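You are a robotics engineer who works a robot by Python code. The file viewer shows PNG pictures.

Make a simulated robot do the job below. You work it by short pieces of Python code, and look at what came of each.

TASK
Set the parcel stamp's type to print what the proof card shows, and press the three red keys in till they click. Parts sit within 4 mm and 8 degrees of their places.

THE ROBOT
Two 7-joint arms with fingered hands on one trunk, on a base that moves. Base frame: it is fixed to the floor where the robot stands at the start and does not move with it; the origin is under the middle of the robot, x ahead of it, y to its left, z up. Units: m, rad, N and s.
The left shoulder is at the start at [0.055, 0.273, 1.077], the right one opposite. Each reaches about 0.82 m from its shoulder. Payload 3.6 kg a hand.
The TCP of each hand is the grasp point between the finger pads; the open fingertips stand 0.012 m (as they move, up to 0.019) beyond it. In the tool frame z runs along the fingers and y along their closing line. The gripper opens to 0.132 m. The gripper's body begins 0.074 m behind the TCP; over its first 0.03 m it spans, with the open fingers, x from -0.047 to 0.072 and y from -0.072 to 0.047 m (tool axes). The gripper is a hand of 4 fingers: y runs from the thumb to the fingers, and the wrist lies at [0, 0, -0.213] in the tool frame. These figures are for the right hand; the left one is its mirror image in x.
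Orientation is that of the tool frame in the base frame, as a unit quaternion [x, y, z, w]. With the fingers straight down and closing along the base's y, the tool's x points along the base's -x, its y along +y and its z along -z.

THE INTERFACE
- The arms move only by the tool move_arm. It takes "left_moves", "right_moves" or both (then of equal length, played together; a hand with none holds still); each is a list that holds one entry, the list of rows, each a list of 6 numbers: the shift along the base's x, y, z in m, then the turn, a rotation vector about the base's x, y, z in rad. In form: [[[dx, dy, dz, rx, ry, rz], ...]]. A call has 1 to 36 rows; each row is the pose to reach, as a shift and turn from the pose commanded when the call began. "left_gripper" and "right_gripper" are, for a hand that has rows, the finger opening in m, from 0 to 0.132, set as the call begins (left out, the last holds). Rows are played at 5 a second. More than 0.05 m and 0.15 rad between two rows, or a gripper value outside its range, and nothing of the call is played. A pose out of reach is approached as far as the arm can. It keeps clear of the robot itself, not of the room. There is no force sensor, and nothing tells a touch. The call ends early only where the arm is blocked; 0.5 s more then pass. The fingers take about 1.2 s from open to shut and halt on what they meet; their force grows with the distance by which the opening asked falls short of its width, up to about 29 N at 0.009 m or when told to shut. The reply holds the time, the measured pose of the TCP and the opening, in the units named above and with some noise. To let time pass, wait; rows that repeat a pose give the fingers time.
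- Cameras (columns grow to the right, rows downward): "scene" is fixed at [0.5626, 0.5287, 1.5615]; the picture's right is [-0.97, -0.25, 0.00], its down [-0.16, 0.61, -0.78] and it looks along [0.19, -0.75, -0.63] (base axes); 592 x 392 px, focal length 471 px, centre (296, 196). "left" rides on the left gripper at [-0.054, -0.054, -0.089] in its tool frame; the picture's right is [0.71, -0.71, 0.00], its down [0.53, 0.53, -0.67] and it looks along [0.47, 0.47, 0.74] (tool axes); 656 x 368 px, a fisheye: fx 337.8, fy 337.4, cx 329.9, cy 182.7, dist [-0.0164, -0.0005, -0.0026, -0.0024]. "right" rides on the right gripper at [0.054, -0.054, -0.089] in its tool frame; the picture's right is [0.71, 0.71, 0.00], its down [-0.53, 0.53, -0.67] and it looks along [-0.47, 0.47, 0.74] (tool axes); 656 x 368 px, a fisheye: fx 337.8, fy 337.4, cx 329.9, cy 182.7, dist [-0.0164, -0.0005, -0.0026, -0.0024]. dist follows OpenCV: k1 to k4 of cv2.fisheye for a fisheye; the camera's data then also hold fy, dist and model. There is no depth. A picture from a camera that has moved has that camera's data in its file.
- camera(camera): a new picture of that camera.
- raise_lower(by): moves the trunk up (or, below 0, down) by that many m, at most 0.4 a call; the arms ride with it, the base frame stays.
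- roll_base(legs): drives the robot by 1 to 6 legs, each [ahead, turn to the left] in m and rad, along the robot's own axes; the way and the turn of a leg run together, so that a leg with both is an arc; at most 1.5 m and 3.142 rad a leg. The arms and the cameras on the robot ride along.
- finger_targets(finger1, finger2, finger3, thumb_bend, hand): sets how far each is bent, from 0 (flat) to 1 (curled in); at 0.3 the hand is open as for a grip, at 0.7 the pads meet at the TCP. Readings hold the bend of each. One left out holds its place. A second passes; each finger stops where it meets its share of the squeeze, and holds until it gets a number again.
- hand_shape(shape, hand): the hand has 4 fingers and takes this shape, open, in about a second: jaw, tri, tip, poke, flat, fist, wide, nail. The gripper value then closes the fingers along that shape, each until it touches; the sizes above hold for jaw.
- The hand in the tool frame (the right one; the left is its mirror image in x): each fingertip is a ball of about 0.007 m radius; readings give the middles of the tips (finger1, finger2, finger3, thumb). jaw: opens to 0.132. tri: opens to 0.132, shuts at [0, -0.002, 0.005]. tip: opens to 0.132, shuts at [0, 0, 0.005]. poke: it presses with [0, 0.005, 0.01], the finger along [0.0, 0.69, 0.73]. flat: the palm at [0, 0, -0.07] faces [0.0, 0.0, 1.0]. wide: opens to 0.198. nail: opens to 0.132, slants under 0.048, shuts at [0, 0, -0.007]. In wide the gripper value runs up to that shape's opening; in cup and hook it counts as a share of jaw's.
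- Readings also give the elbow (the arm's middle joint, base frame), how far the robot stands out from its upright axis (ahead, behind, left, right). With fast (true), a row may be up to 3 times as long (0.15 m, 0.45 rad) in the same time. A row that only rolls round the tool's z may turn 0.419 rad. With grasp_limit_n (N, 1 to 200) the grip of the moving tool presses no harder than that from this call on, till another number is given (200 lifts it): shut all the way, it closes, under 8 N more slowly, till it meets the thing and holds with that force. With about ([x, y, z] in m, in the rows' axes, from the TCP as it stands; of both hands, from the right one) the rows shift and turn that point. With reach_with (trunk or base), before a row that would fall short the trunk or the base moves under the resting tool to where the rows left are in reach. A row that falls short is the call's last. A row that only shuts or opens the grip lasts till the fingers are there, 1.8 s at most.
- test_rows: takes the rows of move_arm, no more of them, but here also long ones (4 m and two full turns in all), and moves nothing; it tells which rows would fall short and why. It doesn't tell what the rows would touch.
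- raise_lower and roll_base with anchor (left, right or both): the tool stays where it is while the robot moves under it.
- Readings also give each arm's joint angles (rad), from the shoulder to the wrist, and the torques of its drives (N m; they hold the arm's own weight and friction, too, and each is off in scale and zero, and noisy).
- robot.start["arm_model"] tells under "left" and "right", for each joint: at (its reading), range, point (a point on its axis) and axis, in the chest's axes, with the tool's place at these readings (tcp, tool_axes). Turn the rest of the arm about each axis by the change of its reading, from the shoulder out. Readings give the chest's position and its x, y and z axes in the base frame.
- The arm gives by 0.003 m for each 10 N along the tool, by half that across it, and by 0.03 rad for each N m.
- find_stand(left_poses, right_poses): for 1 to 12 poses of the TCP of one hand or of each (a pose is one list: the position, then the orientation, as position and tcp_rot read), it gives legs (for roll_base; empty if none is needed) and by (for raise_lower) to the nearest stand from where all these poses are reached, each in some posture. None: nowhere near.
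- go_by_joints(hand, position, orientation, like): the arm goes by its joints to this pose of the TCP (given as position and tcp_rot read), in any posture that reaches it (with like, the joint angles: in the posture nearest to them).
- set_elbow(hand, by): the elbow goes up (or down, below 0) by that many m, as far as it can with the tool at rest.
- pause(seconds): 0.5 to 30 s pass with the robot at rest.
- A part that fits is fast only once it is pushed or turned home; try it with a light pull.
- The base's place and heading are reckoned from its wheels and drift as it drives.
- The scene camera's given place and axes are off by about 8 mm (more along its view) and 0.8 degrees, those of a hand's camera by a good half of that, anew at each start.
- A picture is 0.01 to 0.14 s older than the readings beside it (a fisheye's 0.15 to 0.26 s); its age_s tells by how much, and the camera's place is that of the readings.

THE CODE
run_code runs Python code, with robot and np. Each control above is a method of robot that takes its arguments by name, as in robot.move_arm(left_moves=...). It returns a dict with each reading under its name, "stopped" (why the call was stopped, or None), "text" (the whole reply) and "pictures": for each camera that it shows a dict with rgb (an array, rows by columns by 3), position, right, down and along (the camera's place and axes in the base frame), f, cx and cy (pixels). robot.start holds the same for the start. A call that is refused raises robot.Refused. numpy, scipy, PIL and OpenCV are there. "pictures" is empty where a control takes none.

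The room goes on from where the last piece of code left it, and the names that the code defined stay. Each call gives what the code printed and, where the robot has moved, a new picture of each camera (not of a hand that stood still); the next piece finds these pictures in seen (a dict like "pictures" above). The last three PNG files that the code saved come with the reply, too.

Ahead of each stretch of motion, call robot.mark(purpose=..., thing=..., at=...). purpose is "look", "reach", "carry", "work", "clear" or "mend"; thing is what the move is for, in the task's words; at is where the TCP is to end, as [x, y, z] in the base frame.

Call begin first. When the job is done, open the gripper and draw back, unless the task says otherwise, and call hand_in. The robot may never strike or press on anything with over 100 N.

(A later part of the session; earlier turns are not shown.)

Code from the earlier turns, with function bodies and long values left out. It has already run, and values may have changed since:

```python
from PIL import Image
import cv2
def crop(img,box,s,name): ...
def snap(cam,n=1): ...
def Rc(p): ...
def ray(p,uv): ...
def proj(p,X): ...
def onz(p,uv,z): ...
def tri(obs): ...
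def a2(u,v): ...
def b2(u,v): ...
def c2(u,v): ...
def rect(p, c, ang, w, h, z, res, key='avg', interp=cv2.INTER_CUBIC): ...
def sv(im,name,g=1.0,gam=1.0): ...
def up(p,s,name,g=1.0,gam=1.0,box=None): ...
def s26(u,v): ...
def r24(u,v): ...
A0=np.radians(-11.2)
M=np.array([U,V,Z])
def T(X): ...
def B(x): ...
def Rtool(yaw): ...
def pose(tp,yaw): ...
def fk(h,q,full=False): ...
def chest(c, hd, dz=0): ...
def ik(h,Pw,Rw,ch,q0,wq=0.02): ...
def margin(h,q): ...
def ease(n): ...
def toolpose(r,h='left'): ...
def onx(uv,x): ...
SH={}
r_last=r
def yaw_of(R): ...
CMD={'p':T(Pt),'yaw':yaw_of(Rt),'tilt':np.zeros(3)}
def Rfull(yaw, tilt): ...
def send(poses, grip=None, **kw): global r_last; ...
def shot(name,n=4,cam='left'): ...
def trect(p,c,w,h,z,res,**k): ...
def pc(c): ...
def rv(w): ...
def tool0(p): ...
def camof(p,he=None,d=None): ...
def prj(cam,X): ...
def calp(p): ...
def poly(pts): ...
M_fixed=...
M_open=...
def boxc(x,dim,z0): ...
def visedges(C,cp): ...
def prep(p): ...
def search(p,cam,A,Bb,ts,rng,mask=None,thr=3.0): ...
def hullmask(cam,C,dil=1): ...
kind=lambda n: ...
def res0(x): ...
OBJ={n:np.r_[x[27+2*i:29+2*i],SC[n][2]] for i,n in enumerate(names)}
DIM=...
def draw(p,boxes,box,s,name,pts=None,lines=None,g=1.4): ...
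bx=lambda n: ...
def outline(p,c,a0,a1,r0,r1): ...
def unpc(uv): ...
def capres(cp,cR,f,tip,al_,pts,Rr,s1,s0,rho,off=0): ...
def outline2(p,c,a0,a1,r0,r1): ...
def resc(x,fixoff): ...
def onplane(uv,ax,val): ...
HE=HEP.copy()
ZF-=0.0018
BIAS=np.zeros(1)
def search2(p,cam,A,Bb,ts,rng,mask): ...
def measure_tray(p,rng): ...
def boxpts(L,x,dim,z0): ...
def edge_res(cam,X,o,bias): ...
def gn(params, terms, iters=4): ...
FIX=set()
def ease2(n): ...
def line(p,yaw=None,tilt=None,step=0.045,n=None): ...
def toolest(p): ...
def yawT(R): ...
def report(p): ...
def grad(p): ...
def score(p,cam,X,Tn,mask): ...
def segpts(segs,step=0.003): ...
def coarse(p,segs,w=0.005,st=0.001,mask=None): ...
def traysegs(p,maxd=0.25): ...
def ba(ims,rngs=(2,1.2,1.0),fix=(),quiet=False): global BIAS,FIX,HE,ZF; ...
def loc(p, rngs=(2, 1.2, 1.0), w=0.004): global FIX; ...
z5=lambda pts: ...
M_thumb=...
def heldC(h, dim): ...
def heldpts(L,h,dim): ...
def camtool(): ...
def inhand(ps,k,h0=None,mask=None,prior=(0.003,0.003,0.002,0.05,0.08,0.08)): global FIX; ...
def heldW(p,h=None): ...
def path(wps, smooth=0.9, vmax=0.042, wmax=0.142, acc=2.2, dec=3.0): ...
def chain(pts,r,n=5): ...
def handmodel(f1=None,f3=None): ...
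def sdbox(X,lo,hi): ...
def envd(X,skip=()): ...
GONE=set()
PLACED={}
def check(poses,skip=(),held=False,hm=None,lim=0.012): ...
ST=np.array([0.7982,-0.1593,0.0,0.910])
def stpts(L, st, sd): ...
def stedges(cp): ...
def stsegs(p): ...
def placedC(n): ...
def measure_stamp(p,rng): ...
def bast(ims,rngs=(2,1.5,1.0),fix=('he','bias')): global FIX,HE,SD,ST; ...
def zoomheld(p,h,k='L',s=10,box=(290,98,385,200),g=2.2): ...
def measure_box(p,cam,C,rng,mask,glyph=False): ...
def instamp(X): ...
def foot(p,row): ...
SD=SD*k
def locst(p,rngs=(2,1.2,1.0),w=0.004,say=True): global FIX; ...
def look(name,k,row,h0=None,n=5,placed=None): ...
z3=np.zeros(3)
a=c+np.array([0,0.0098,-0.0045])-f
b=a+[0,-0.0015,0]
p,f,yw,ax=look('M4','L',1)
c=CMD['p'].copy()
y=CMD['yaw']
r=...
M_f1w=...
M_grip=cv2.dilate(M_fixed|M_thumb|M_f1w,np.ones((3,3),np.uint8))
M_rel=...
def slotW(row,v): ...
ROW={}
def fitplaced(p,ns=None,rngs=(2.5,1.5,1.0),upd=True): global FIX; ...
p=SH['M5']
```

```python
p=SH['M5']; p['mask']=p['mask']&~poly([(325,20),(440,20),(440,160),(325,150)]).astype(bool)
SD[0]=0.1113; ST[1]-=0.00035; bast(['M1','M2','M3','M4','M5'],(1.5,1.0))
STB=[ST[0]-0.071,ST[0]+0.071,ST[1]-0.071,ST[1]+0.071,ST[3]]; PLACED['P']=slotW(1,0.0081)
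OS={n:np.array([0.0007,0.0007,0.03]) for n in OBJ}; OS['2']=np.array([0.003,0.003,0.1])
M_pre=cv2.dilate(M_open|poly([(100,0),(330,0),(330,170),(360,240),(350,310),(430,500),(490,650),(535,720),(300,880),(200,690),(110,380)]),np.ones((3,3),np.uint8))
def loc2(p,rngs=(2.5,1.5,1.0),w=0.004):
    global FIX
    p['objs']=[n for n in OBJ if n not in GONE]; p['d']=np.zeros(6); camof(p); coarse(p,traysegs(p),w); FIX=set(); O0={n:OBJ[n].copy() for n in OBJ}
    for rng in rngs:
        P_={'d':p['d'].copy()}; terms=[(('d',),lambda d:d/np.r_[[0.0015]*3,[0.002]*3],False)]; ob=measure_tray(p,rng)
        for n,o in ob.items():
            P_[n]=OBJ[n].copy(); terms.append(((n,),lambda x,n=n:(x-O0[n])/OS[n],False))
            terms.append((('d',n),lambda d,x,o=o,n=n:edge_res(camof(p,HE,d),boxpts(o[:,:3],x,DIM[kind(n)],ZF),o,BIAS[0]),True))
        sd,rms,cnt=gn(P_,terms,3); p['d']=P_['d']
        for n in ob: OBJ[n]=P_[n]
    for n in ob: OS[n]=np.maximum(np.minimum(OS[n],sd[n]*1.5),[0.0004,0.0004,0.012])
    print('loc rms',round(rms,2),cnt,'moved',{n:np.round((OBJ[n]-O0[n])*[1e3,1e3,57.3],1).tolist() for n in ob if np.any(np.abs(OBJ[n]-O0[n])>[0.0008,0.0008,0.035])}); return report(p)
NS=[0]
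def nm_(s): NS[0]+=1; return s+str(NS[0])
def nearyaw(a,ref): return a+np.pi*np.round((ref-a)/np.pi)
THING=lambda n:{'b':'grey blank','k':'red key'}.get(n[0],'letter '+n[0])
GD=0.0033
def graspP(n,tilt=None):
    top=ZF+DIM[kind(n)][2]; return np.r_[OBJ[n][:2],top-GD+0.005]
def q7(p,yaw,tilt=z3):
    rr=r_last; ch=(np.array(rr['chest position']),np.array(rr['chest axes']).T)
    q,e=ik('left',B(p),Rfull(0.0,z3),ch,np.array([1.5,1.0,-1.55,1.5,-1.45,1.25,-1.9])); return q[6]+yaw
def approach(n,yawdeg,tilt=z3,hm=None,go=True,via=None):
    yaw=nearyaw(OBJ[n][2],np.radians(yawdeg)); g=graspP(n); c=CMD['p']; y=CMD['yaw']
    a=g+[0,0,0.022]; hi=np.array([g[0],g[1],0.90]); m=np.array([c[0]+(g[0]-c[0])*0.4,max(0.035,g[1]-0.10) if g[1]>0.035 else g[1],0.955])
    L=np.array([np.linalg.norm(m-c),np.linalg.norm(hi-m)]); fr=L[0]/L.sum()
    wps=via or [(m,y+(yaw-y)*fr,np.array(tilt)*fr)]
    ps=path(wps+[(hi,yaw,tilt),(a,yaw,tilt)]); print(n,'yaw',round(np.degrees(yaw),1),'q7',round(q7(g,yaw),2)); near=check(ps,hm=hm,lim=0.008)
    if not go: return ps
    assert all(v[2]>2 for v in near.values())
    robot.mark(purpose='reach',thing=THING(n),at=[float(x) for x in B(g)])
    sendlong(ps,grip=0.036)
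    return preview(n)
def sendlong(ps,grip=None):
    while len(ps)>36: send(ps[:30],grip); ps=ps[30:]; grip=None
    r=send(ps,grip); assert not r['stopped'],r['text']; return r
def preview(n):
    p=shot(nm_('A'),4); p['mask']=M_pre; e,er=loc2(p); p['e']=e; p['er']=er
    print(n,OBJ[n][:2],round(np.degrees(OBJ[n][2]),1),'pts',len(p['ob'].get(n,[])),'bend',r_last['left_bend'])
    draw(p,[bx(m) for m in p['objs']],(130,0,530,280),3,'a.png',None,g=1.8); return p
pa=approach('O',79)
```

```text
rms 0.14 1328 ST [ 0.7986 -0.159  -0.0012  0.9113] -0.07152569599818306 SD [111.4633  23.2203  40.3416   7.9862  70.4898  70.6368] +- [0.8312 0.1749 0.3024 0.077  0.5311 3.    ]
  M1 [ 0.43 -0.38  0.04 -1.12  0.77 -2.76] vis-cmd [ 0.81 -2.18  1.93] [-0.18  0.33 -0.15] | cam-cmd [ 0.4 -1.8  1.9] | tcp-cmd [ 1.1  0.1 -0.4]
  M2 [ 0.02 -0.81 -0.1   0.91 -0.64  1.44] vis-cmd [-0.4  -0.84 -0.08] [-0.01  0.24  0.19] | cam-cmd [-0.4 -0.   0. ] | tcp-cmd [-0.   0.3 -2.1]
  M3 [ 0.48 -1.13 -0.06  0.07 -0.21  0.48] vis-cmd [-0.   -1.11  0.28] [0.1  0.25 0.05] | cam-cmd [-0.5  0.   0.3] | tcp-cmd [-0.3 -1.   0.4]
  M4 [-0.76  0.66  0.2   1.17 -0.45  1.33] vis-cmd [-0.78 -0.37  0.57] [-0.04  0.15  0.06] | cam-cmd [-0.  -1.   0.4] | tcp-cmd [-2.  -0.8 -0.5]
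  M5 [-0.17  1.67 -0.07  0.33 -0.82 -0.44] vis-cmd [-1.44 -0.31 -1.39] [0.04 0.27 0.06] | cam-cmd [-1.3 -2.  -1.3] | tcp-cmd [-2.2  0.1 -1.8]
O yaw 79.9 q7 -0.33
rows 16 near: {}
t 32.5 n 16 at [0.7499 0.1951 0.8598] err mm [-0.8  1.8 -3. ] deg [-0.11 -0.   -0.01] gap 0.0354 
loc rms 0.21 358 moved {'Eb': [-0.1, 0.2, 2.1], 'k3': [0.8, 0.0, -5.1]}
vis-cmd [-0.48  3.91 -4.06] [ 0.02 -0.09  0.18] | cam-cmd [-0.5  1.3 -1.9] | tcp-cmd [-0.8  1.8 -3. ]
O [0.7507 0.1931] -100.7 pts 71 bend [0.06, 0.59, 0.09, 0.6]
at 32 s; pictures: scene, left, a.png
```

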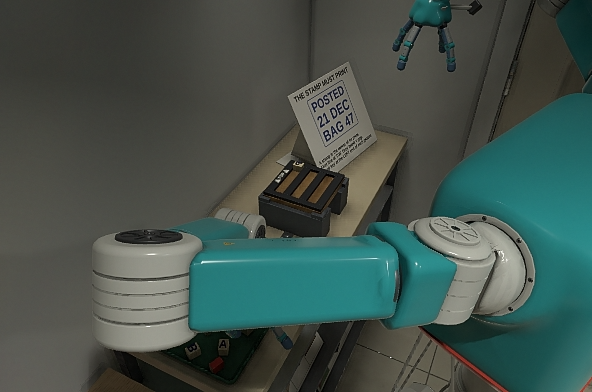

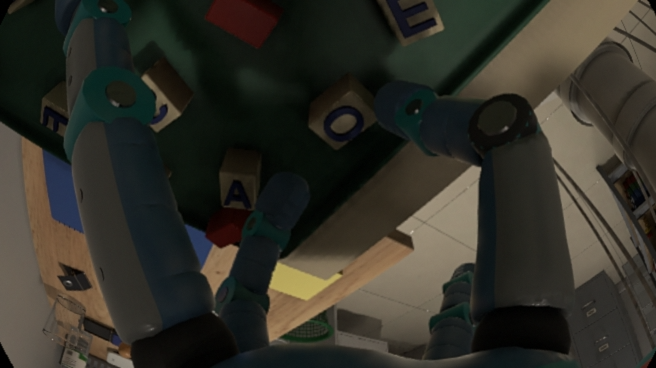

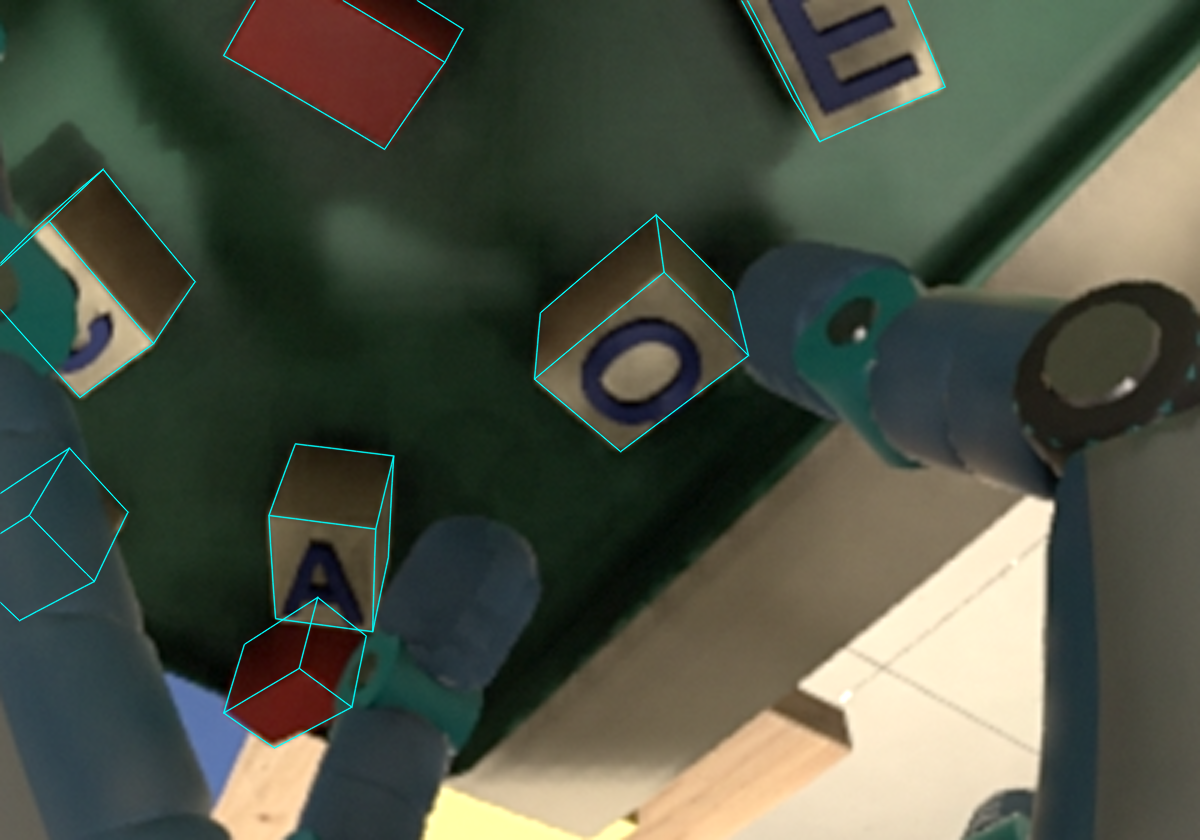

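```python
k=0.040/SD[2]; cz=np.mean([camof(SH[n])[0] for n in ('M2','M3','M4','M5')],0); ST[[0,1,3]]=cz+(ST[[0,1,3]]-cz)*k; SD=SD*k; print(ST,SD)
STB=[ST[0]-0.071,ST[0]+0.071,ST[1]-0.071,ST[1]+0.071,ST[3]]; PLACED['P']=slotW(1,0.0081)
def descend(n,e,hm=None):
    g=graspP(n); yaw=nearyaw(OBJ[n][2],CMD['yaw']); ps=line(g-e,yaw,n=4); near=check(ps,hm=hm,lim=0.005,skip=(n,))
    r=send(ps); p=preview(n); g=graspP(n); P_,R_=toolest(p); p['togo']=g-P_
    print('to go (table)',np.round(p['togo']*1e3,2),'tool',np.round(R_.T@p['togo']*1e3,2),'yaw',round(np.degrees(nearyaw(OBJ[n][2],CMD['yaw'])-CMD['yaw']-p['er'][2]),2)); return p
pa=descend('O',np.array([-0.0006,0.0015,-0.002]))
```

```text
[ 0.7993 -0.1589 -0.0012  0.9123] [0.1105 0.023  0.04   0.0079 0.0699 0.07  ]
rows 4 near: {'N': ('f1', 3, 4.6), 'Eb': ('th', 3, 4.0)}
t 33.5 n 4 at [0.7497 0.1917 0.8417] err mm [-1.7  0.  -1.1] deg [0.11 0.12 0.09] gap 0.0354 
loc rms 0.18 340 moved {'F': [-0.3, 1.2, -0.6]}
vis-cmd [-1.91  4.02 -1.83] [0.03 0.15 0.11] | cam-cmd [-0.8  0.5 -0.3] | tcp-cmd [-1.7  0.  -1.1]
O [0.7508 0.1931] -100.7 pts 80 bend [0.06, 0.59, 0.09, 0.6]
to go (table) [ 1.36 -2.53 -0.17] tool [-1.8  -2.24  0.16] yaw -0.11
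at 34 s; pictures: scene, left, a.png
```

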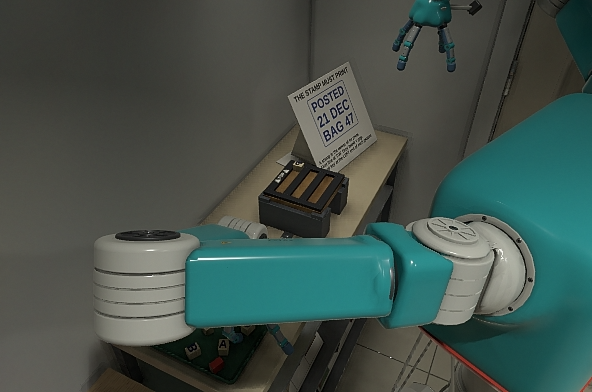

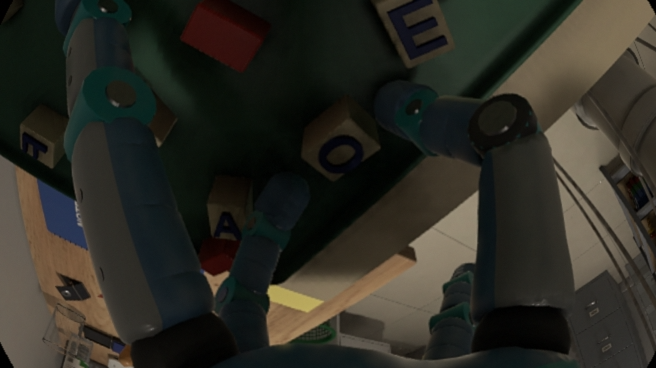

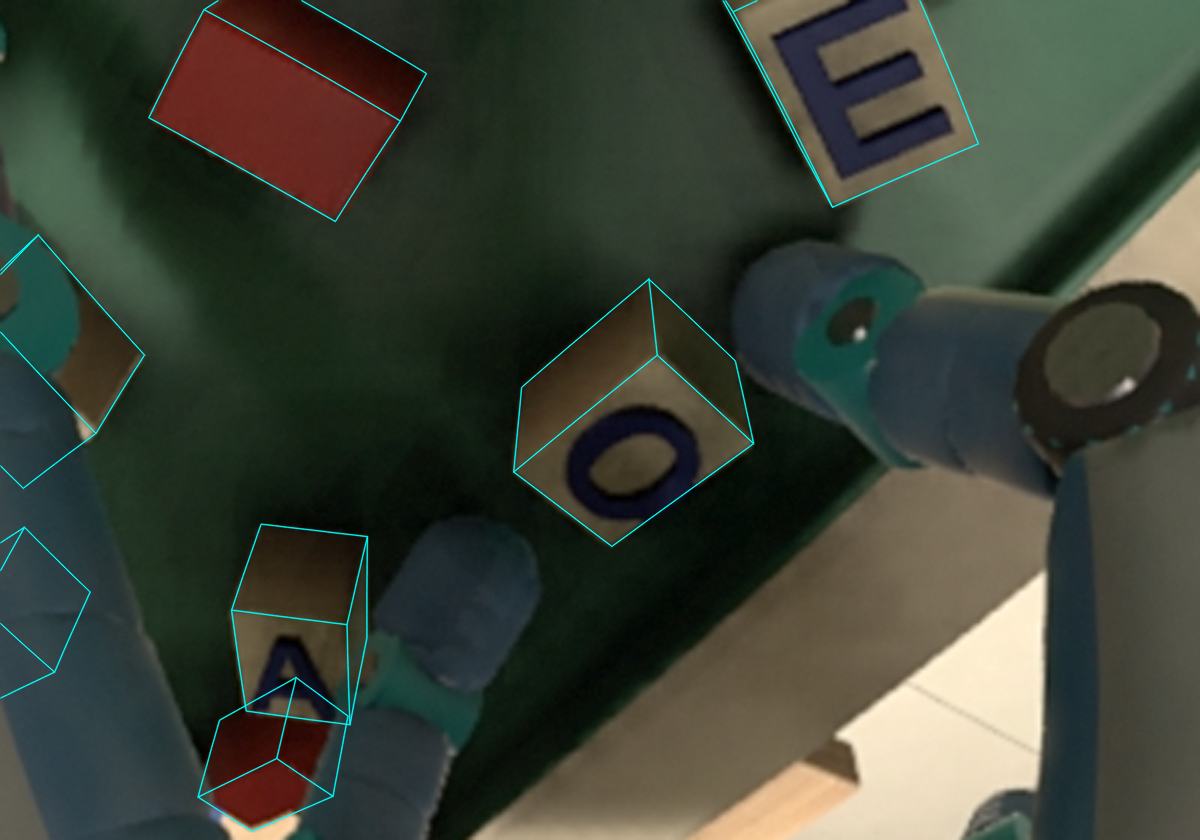

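```python
c=CMD['p']+pa['togo']
r=send([(c,CMD['yaw'],z3)]*2)
r=robot.finger_targets(hand='left',finger1=0.0,finger3=0.0,finger2=0.648,thumb_bend=0.652); r_last=r
print(r['t'],r['left_finger_gap'],r['left_fingertips'],r['left_bend'],r['left_shape'])
def grasped(n,name=None):
    p=shot(nm_('G'),4); p['d']=np.zeros(6); camof(p); h=inhand(p,kind(n)); 
    Image.fromarray(zoomheld(p,h,kind(n),s=5,box=(230,50,470,240))).save('b.png'); return p,h
pg,h=grasped('O')
```

```text
t 34.0 n 2 at [0.7521 0.1898 0.8418] err mm [-0.6  0.7 -0.8] deg [0.11 0.12 0.2 ] gap 0.0354 
35.3 0.0862 [[-0.0983, 0.0001, -0.0118], [-0.0003, 0.0159, 0.0061], [0.1003, -0.0001, -0.0128], [0.0001, -0.0156, 0.005]] [0.0, 0.64, 0.0, 0.64] fingers
in hand mm [1.   1.88 1.02] deg [2.6  0.06 0.37] sd [0.25 0.22 0.37 0.54 0.57 0.43] rms 0.13 65
at 35 s; pictures: scene, left, b.png
```

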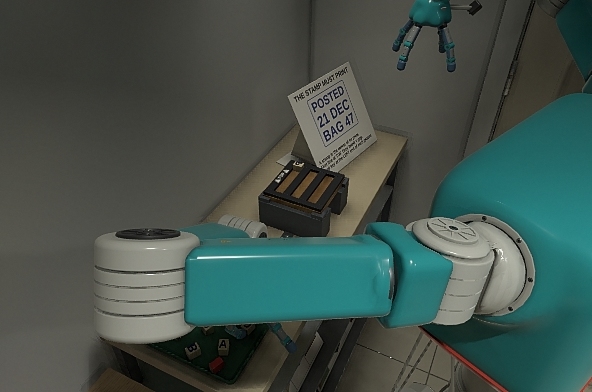

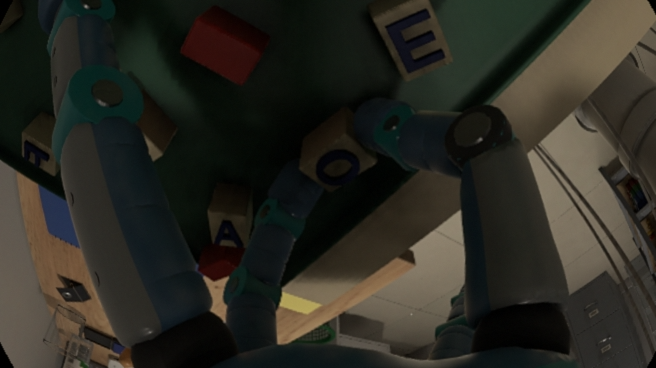

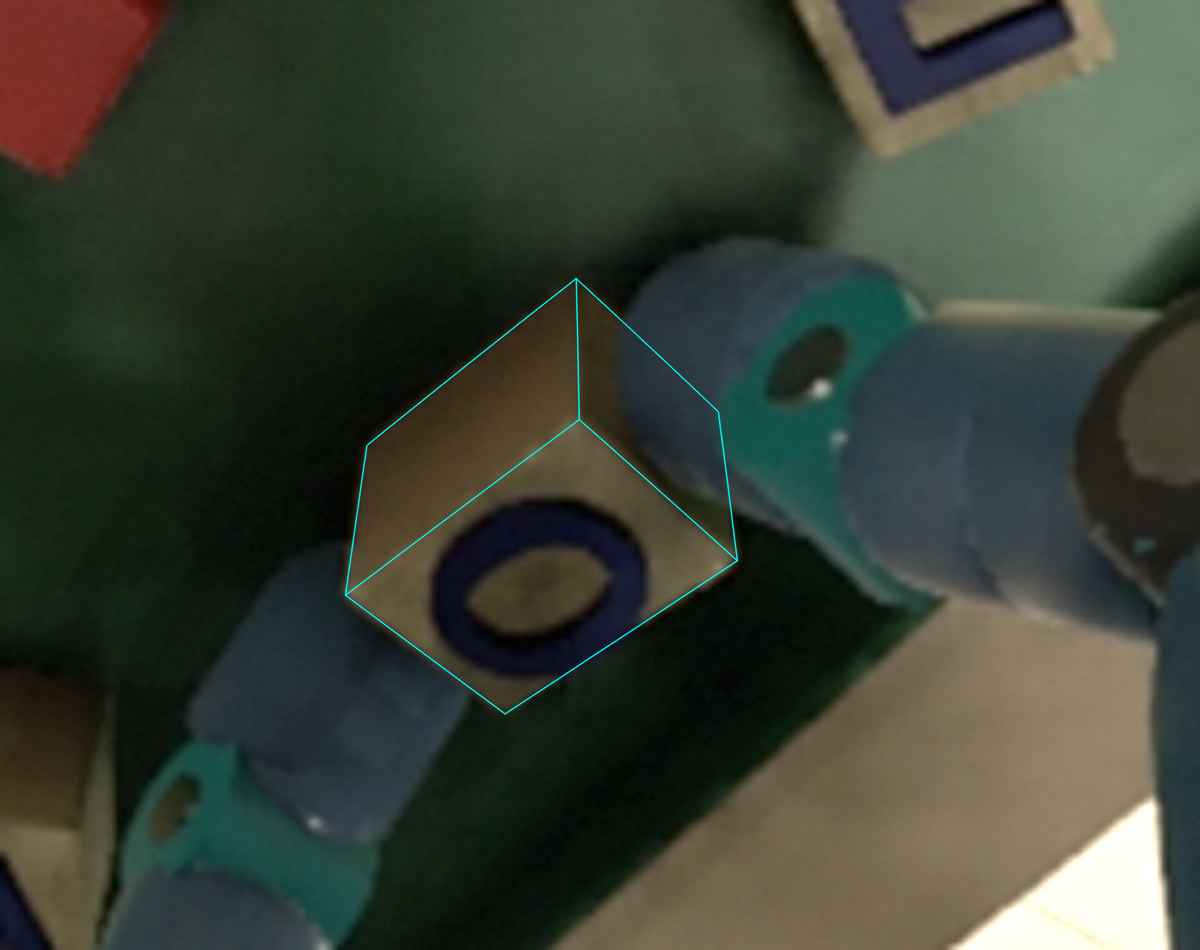

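```python
EST={180:np.array([-0.0004,-0.0008,0.0003]),0:np.zeros(3)}
def footT(h,k): return heldC(h,DIM[k])[:4].mean(0)
def carry(n,row,v,h,pyaw,zf=0.004,go=True,first=None,hm=None):
    k=kind(n); GONE.add(n); c=CMD['p']; y=CMD['yaw']; tl=CMD['tilt']; yaw=np.radians(pyaw)+ST[2]
    h=h.copy(); h[3]*=0.3; R_=M@Rfull(yaw,tl); s=slotW(row,v); tgt=np.r_[s[:2],ST[3]+zf]-R_@footT(h,k)-EST[pyaw%360]
    a=first or [(np.array([c[0],c[1],0.872]),y,tl)]; c=a[-1][0]; hi=tgt+[0,0,0.026]
    m=np.array([c[0]+(tgt[0]-c[0])*(c[1]-0.035)/(c[1]-tgt[1]) if c[1]>0.035 else c[0],min(c[1],0.035),0.955]); m2=np.array([tgt[0],max(tgt[1],-0.17),0.964])
    L=np.array([np.linalg.norm(m-c),np.linalg.norm(m2-m)]); fr=L[0]/L.sum()
    ps=path(a+[(m,y+(yaw-y)*fr,tl),(m2,yaw,tl),(hi,yaw,tl),(tgt,yaw,tl)],dec=4); near=check(ps,held=True,lim=0.006,hm=hm)
    if not go: return ps
    robot.mark(purpose='carry',thing=THING(n),at=[float(x) for x in B(tgt-[0,0,0.008])])
    sendlong(ps); return hover(n,row,h)
def hover(n,row,h,upd=True):
    k=kind(n); p,f,yw,ax=look(nm_('H'),k,row,np.r_[h[:3],0,0,0]); p['f'],p['yw'],p['ax']=f,yw,ax
    p['fit']=fitplaced(p,[m for m in PLACED if np.linalg.norm(PLACED[m][:2]-CMD['p'][:2])<0.05])
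    draw(p,[heldW(p)]+[placedC(m) for m in PLACED],(170,10,490,260),4,'a.png',None,stsegs(p),g=2); return p
ph=carry('O',1,0.0276,h,180)
```

```text
rows 18 near: {'stamp': ('held', 17, 3.0), 'Eb': ('th', 0, 1.3), '@P': ('held', 17, 3.9)}
t 39.2 n 18 at [ 0.8394 -0.1862  0.9337] err mm [-2.  -1.4 -0.6] deg [ 0.18 -0.15 -0.17] gap 0.0863 
in hand mm [0.79 1.46 1.15] deg [-0.49  0.28  0.39] sd [0.23 0.24 0.38 0.48 0.36 0.29] rms 0.23 60
loc rms 0.12 213 sd [0.07 0.2  0.17] vis-cmd [-2.34 -2.38  0.98] [ 0.23 -0.06  0.1 ] | cam-cmd [-1.9 -2.6 -0.8] | tcp-cmd [-2.  -1.4 -0.6]
foot u,v,z mm [-1.87 26.23  4.54] yaw -0.29 lean u,v [0.43 0.05]
at 39 s; pictures: scene, left, a.png
```

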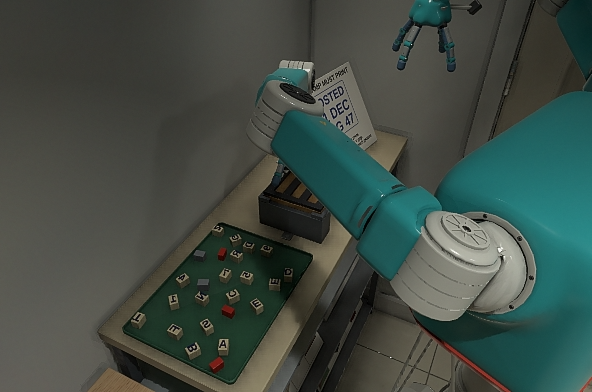

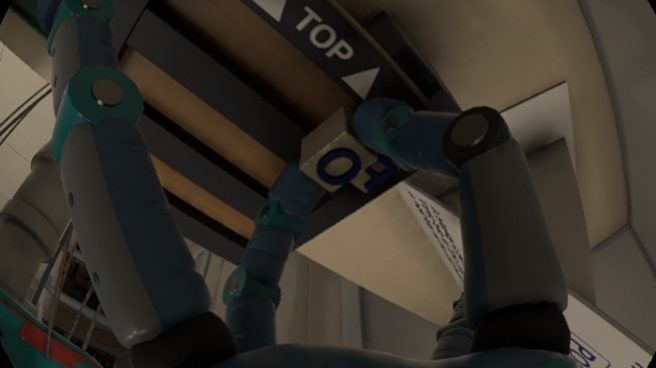

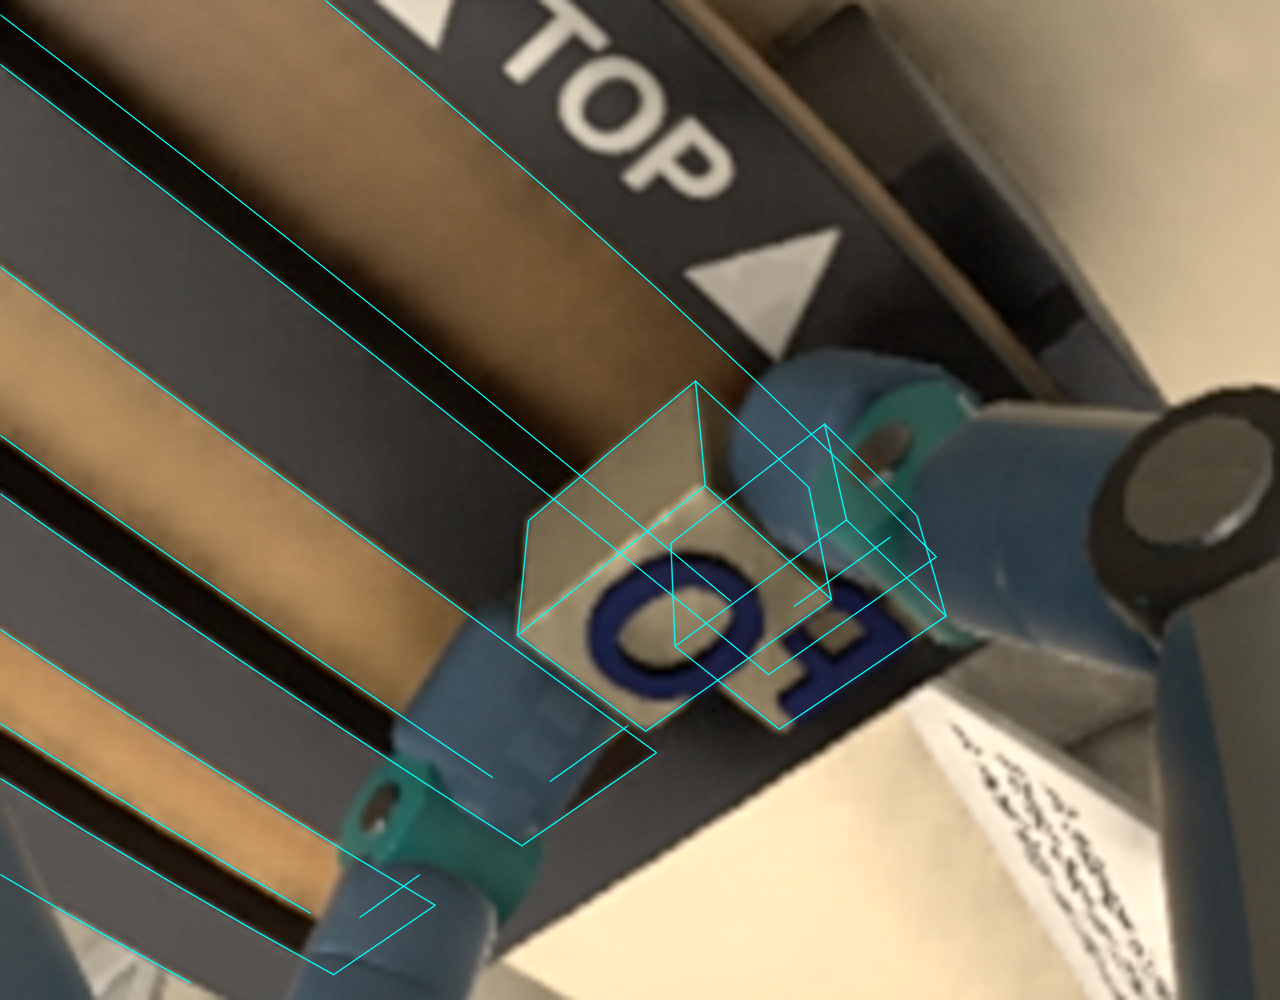

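```python
def align(n,row,v,ph,zf=0.0015,decay=0.0,pyaw=180):
    P_,R_=toolest(ph); e=P_-ph['cmd']['p']; d=np.array([0,v,zf])-ph['f']+decay*(e-EST[pyaw])
    send(line(CMD['p']+d,CMD['yaw']-ph['yw'],n=3)); return hover(n,row,ph['h'])
ph=align('O',1,0.0262,ph,decay=0.4)
```

```text
t 40.3 n 3 at [ 0.8412 -0.1857  0.9303] err mm [-1.3 -0.3 -1.2] deg [0.16 0.02 0.11] gap 0.0863 
in hand mm [0.46 1.18 0.53] deg [0.55 0.49 0.06] sd [0.19 0.2  0.33 0.46 0.32 0.27] rms 0.2 63
loc rms 0.13 198 sd [0.08 0.19 0.18] vis-cmd [-1.36 -0.95 -0.84] [ 0.09 -0.06 -0.11] | cam-cmd [-0.2 -0.   0.2] | tcp-cmd [-1.3 -0.3 -1.2]
foot u,v,z mm [ 0.79 27.23  0.58] yaw 0.12 lean u,v [-0.61  0.4 ]
  P u,v,z [-0.04  8.17 -7.67] yaw 0.7 sd [0.51 0.7  0.83] rms 0.08 14
at 40 s; pictures: scene, left, a.png
```

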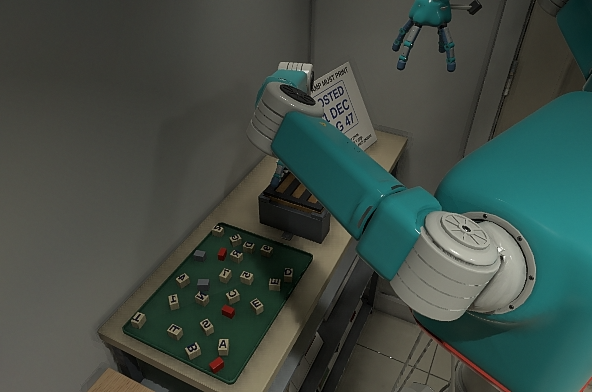

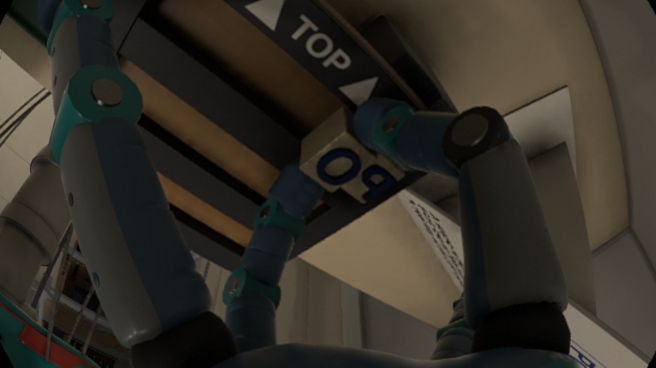

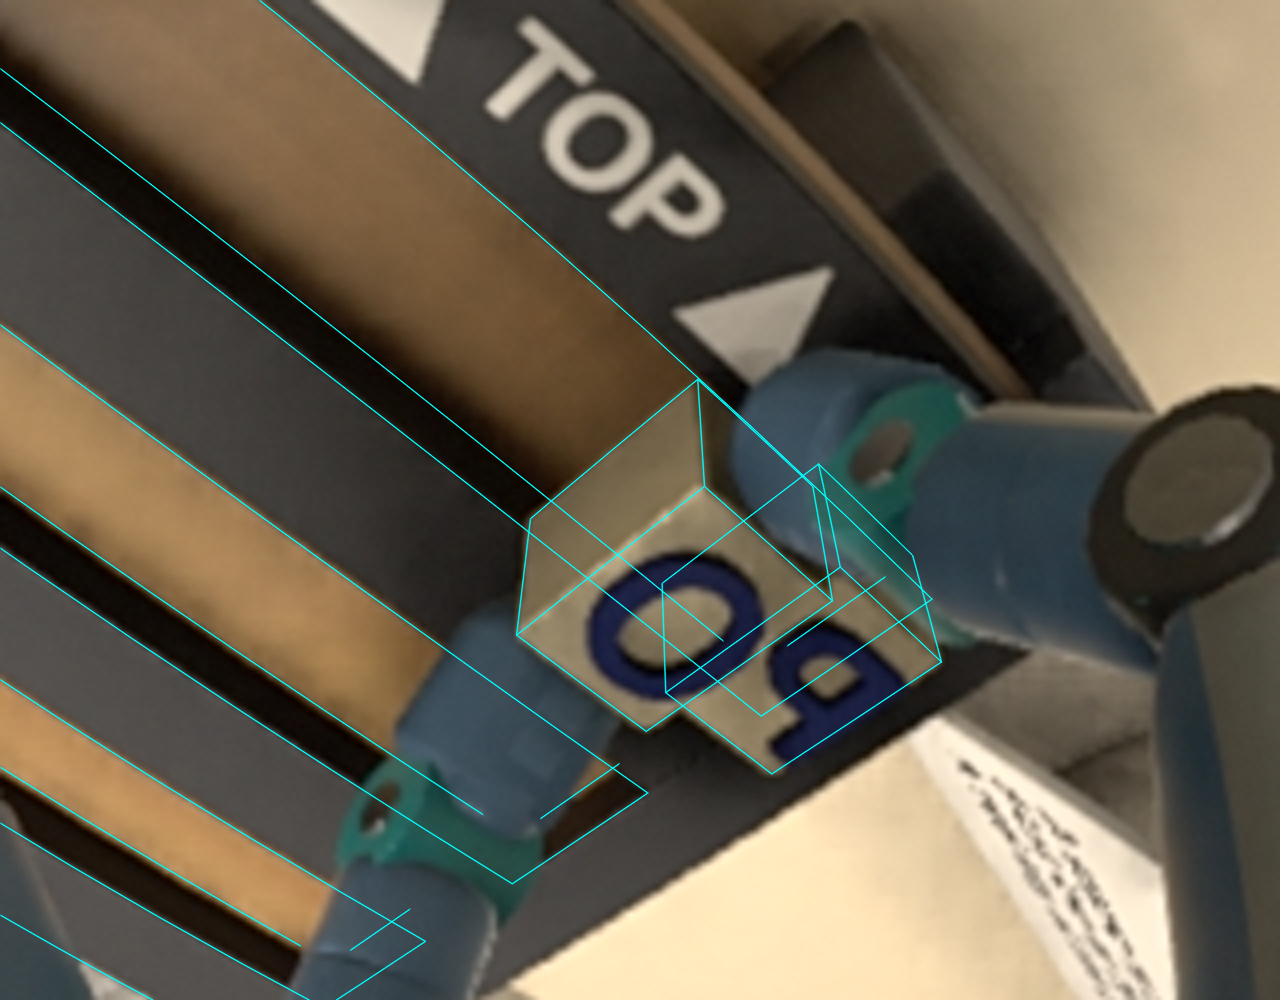

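```python
def insert(n,row,vend,ph,depth=0.0043,vin=None):
    f=ph['f']; c=CMD['p'].copy(); y=CMD['yaw']; tl=CMD['tilt']; y2=y-ph['yw']*0.7
    a=c+np.array([0,f[1] if vin is None else vin,-depth])-f; b=c+np.array([0,vend,-depth])-f; d=a-c
    ps=[(c+d*[1,1,0.0],y2,tl),(c+d*[1,1,0.35],y2,tl),(c+d*[1,1,0.8],y2,tl),(a+(b-a)*0.35,y2,tl),(b,y2,tl)]
    if abs(f[0])<0.0003: ps=ps[1:]
    send(ps); return hover(n,row,ph['h'])
ph['f'][0]=0.00065
ph=insert('O',1,0.0242,ph)
```

```text
t 41.5 n 5 at [ 0.8401 -0.1881  0.9265] err mm [-1.7  0.4 -0.2] deg [0.07 0.09 0.35] gap 0.0862 
in hand mm [1.29 2.22 1.78] deg [-1.37 -1.58  0.13] sd [0.2  0.2  0.35 0.42 0.35 0.3 ] rms 0.22 67
loc rms 0.12 180 sd [0.09 0.19 0.17] vis-cmd [-0.61  0.88  0.08] [0.25 0.   0.3 ] | cam-cmd [-1.6 -1.  -0.4] | tcp-cmd [-1.7  0.4 -0.2]
foot u,v,z mm [-0.74 25.85 -4.62] yaw 0.4 lean u,v [ 1.39 -1.81]
  P u,v,z [-0.75  7.16 -8.59] yaw 1.0 sd [0.19 0.32 0.34] rms 0.18 32
at 42 s; pictures: scene, left, a.png
```

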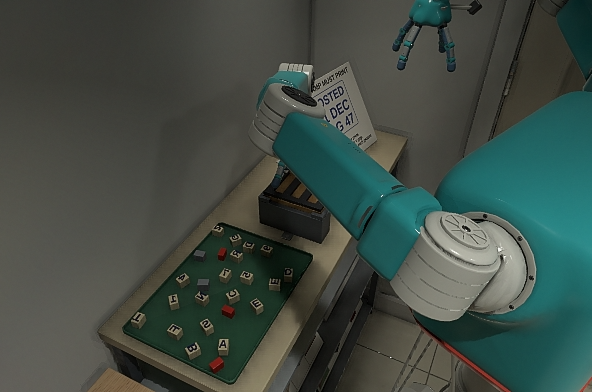

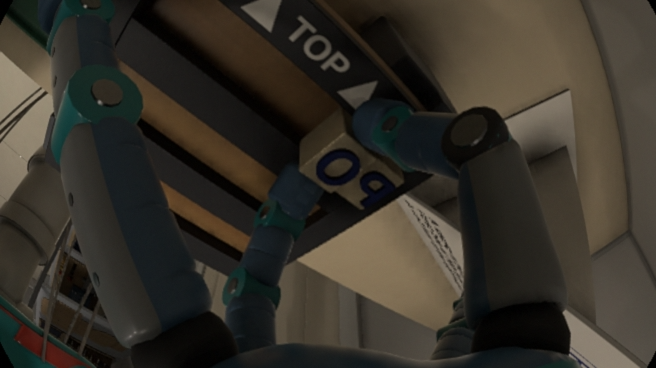

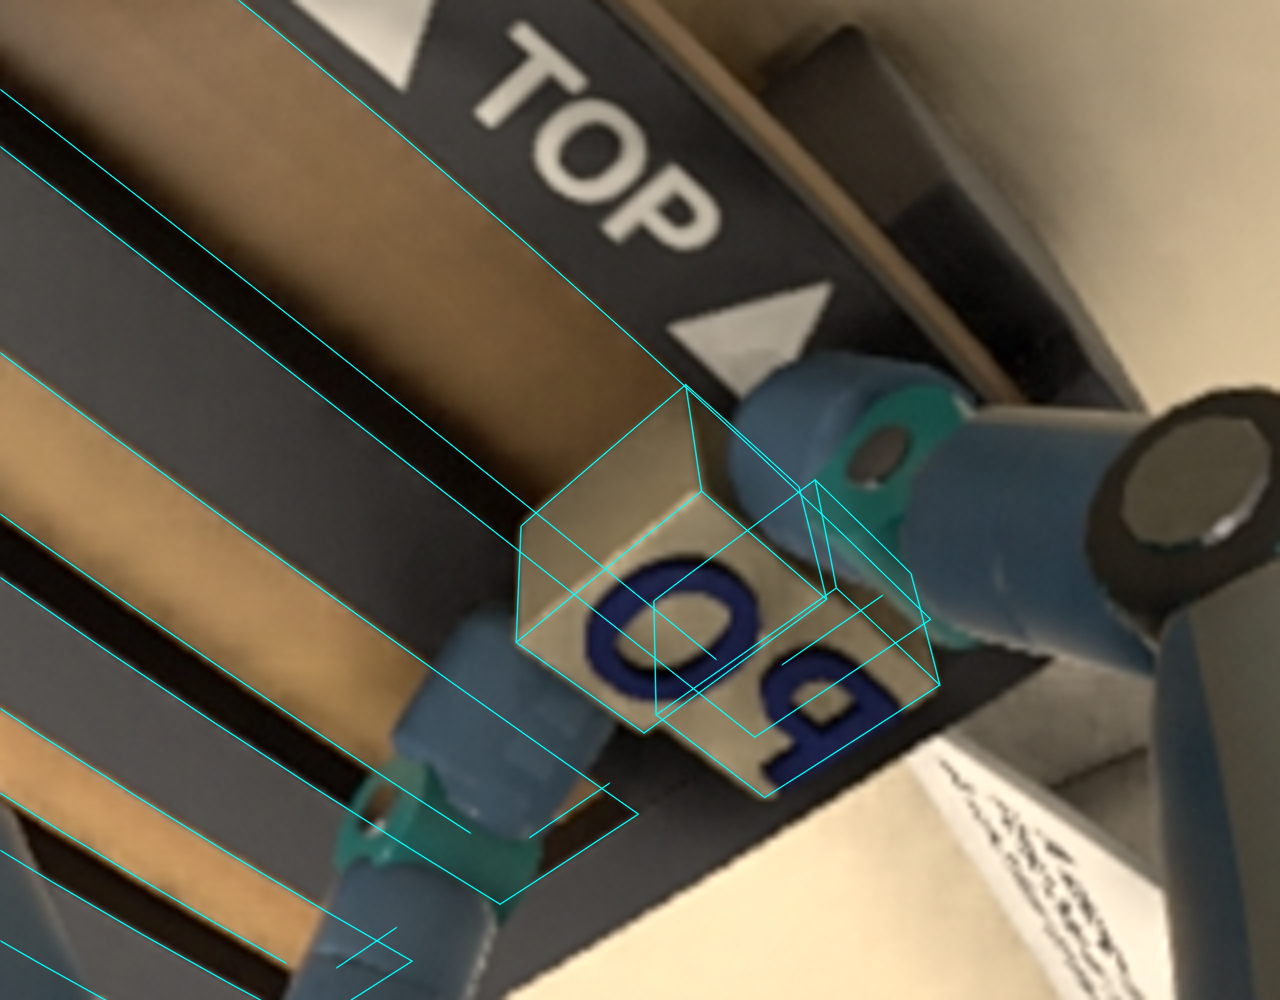

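```python
def release(n,row,v,f2=0.62,th=0.622,away=(0,0.004),rise=0.036):
    global r_last
    c=CMD['p'].copy(); y=CMD['yaw']; tl=CMD['tilt']; e=c+[away[0],away[1],rise]
    robot.mark(purpose='clear',thing=THING(n),at=[float(x) for x in B(e)])
    r=robot.finger_targets(hand='left',finger2=f2,thumb_bend=th); r_last=r; print('tips',r['left_fingertips'][1],r['left_fingertips'][3])
    d=e-c; send([(c+d*[0,0,0.15],y,tl),(c+d*[0.2,0.2,0.55],y,tl),(c+d*[0.85,0.85,0.92],y,tl),(e,y,tl)])
    PLACED[n]=slotW(row,v); ROW[n]=row; return inspect()
def inspect(mask=None):
    p=shot(nm_('V'),5); p['mask']=M_rel if mask is None else mask; p['placed']=list(PLACED); camof(p); locst(p); p['fit']=fitplaced(p)
    draw(p,[placedC(m) for m in PLACED],(150,0,500,260),4,'a.png',None,None,g=2); return p
pv=release('O',1,0.0245,away=(0,-0.008))
```

```text
tips [0.0003, 0.0197, 0.0049] [0.0001, -0.0203, 0.0039]
t 43.8 n 4 at [ 0.8413 -0.1964  0.9622] err mm [-0.5  0.1 -0.5] deg [0.07 0.09 0.35] gap 0.0871 
loc rms 0.12 279 sd [0.07 0.21 0.22] vis-cmd [-0.17 -1.14 -0.78] [ 0.17 -0.06  0.28] | cam-cmd [ 0.8 -1.2 -0.5] | tcp-cmd [-0.5  0.1 -0.5]
  O u,v,z [ 0.03 25.04 -8.28] yaw 0.7 sd [0.16 0.15 0.4 ] rms 0.33 60
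  P u,v,z [-0.41  7.64 -8.42] yaw 0.4 sd [0.27 0.28 0.62] rms 0.2 33
at 44 s; pictures: scene, left, a.png
```

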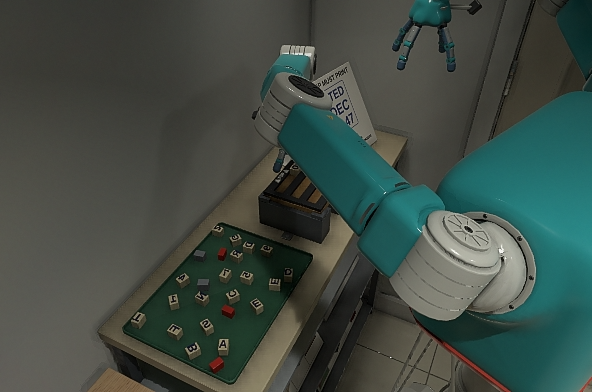

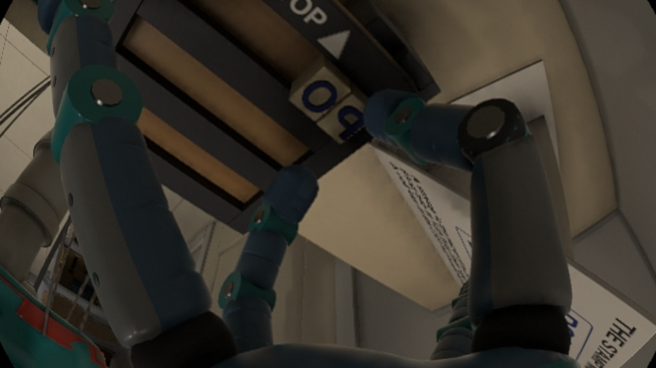

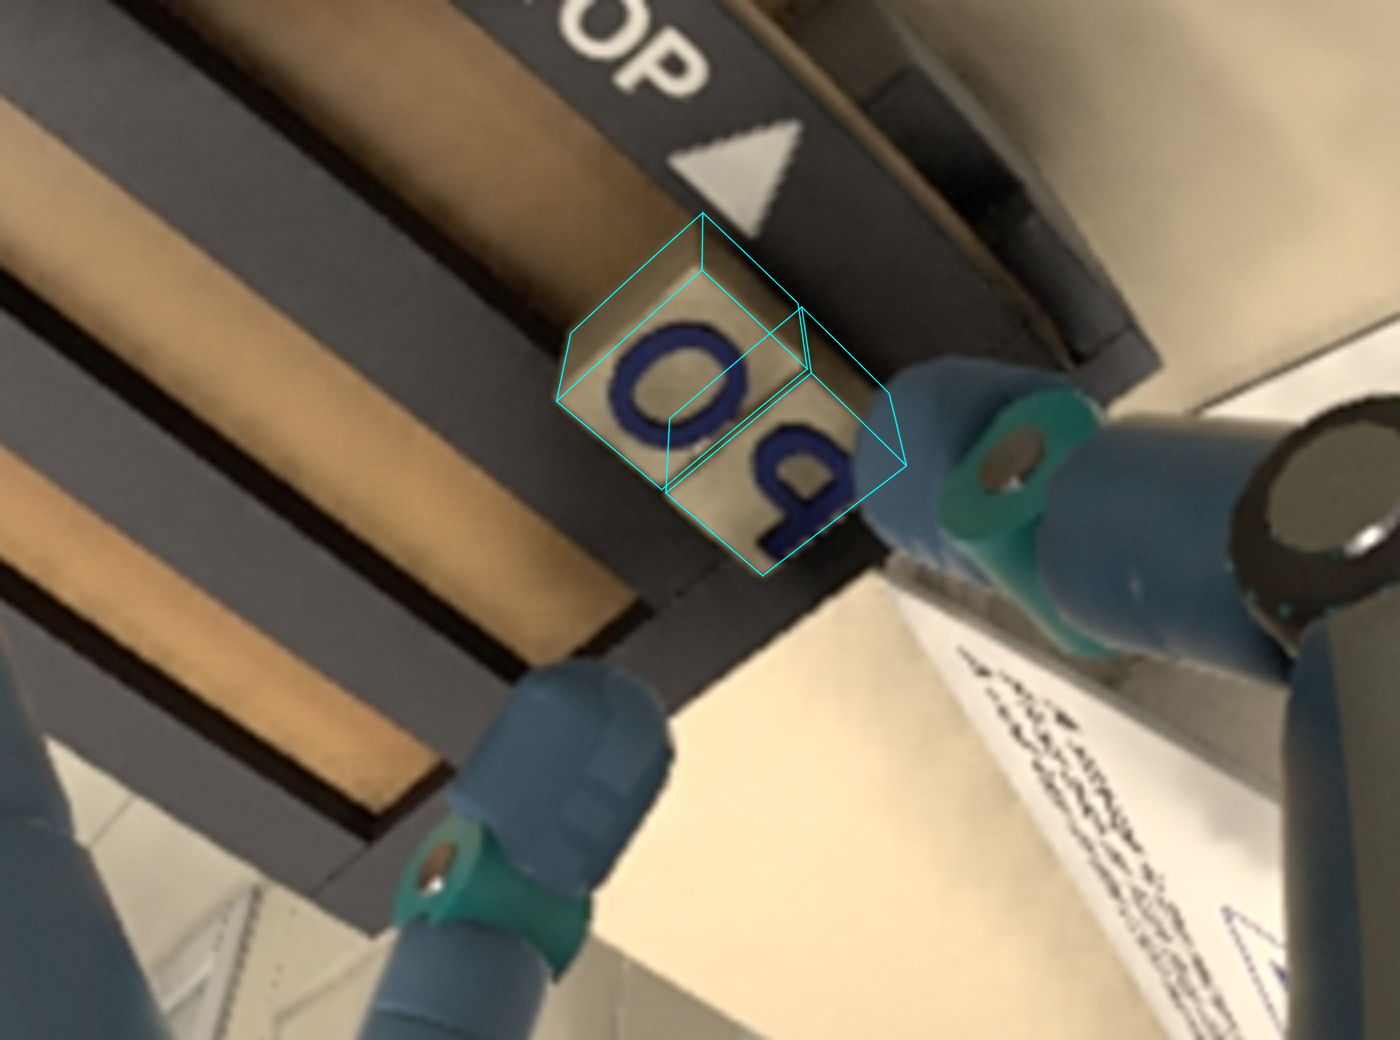

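```python
PLACED['O']=slotW(1,0.025)
GOFF=np.array([0.0003,0.0016,0.0])
def graspP(n,yaw=None,tilt=z3):
    top=ZF+DIM[kind(n)][2]; yaw=CMD['yaw'] if yaw is None else yaw; R_=M@Rfull(yaw,tilt)
    return np.r_[OBJ[n][:2],top-GD]-R_@(GOFF+[0,0,0.005])
def approach(n,yawdeg,tilt=z3,hm=None,go=True,via=None,e=z3,grip=0.036):
    yaw=nearyaw(OBJ[n][2],np.radians(yawdeg)); g=graspP(n,yaw,tilt); c=CMD['p']; y=CMD['yaw']
    a=g+[0,0,0.020]-e; hi=np.array([a[0],a[1],0.895]); m=np.array([c[0]+(g[0]-c[0])*0.5,max(0.035,g[1]-0.10) if g[1]>0.035 else g[1],0.955])
    L=np.array([np.linalg.norm(m-c),np.linalg.norm(hi-m)]); fr=L[0]/L.sum()
    wps=via or [(m,y+(yaw-y)*fr,CMD['tilt']+(np.array(tilt)-CMD['tilt'])*fr)]
    ps=path(wps+[(hi,yaw,tilt),(a,yaw,tilt)],dec=4); print(n,'yaw',round(np.degrees(yaw),1),'q7',round(q7(g,yaw),2)); near=check(ps,hm=hm,lim=0.008)
    if not go: return ps
    assert all(v[2]>2 for v in near.values())
    robot.mark(purpose='reach',thing=THING(n),at=[float(x) for x in B(g)])
    sendlong(ps,grip=grip)
    return preview(n)
def glyph(p,n,name='c.png'):
    x=OBJ[n]; im,_=rect(calp(p),B([x[0],x[1],0]),A0+x[2],0.03,0.034,ZF+DIM['L'][2]+0.0015,0.00005); sv(im,name,2.2,0.8); return im
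pa=approach('S',155,e=np.array([-0.001,0.002,-0.001])); print(r_last['left_shape'],r_last['left_fingertips']); gS=glyph(pa,'S')
```

```text
S yaw 154.6 q7 0.68
rows 15 near: {}
t 47.2 n 15 at [0.8204 0.2262 0.8607] err mm [-0.2  1.4 -1.1] deg [-0.3   0.2   0.06] gap 0.0356 
loc rms 0.22 822 moved {'R': [-0.1, -1.1, 2.4], '9': [-0.3, -1.2, 1.5]}
vis-cmd [ 2.24  5.97 -2.53] [-0.25 -0.01  0.  ] | cam-cmd [ 1.4  1.3 -0.7] | tcp-cmd [-0.2  1.4 -1.1]
S [0.8181 0.2271] -25.2 pts 73 bend [0.04, 0.59, 0.05, 0.59]
tip [[-0.0975, -0.0001, -0.0103], [0.0005, 0.025, 0.0052], [0.096, 0.0003, -0.0087], [0.0002, -0.0247, 0.0052]]
at 47 s; pictures: scene, left, a.png, c.png
```

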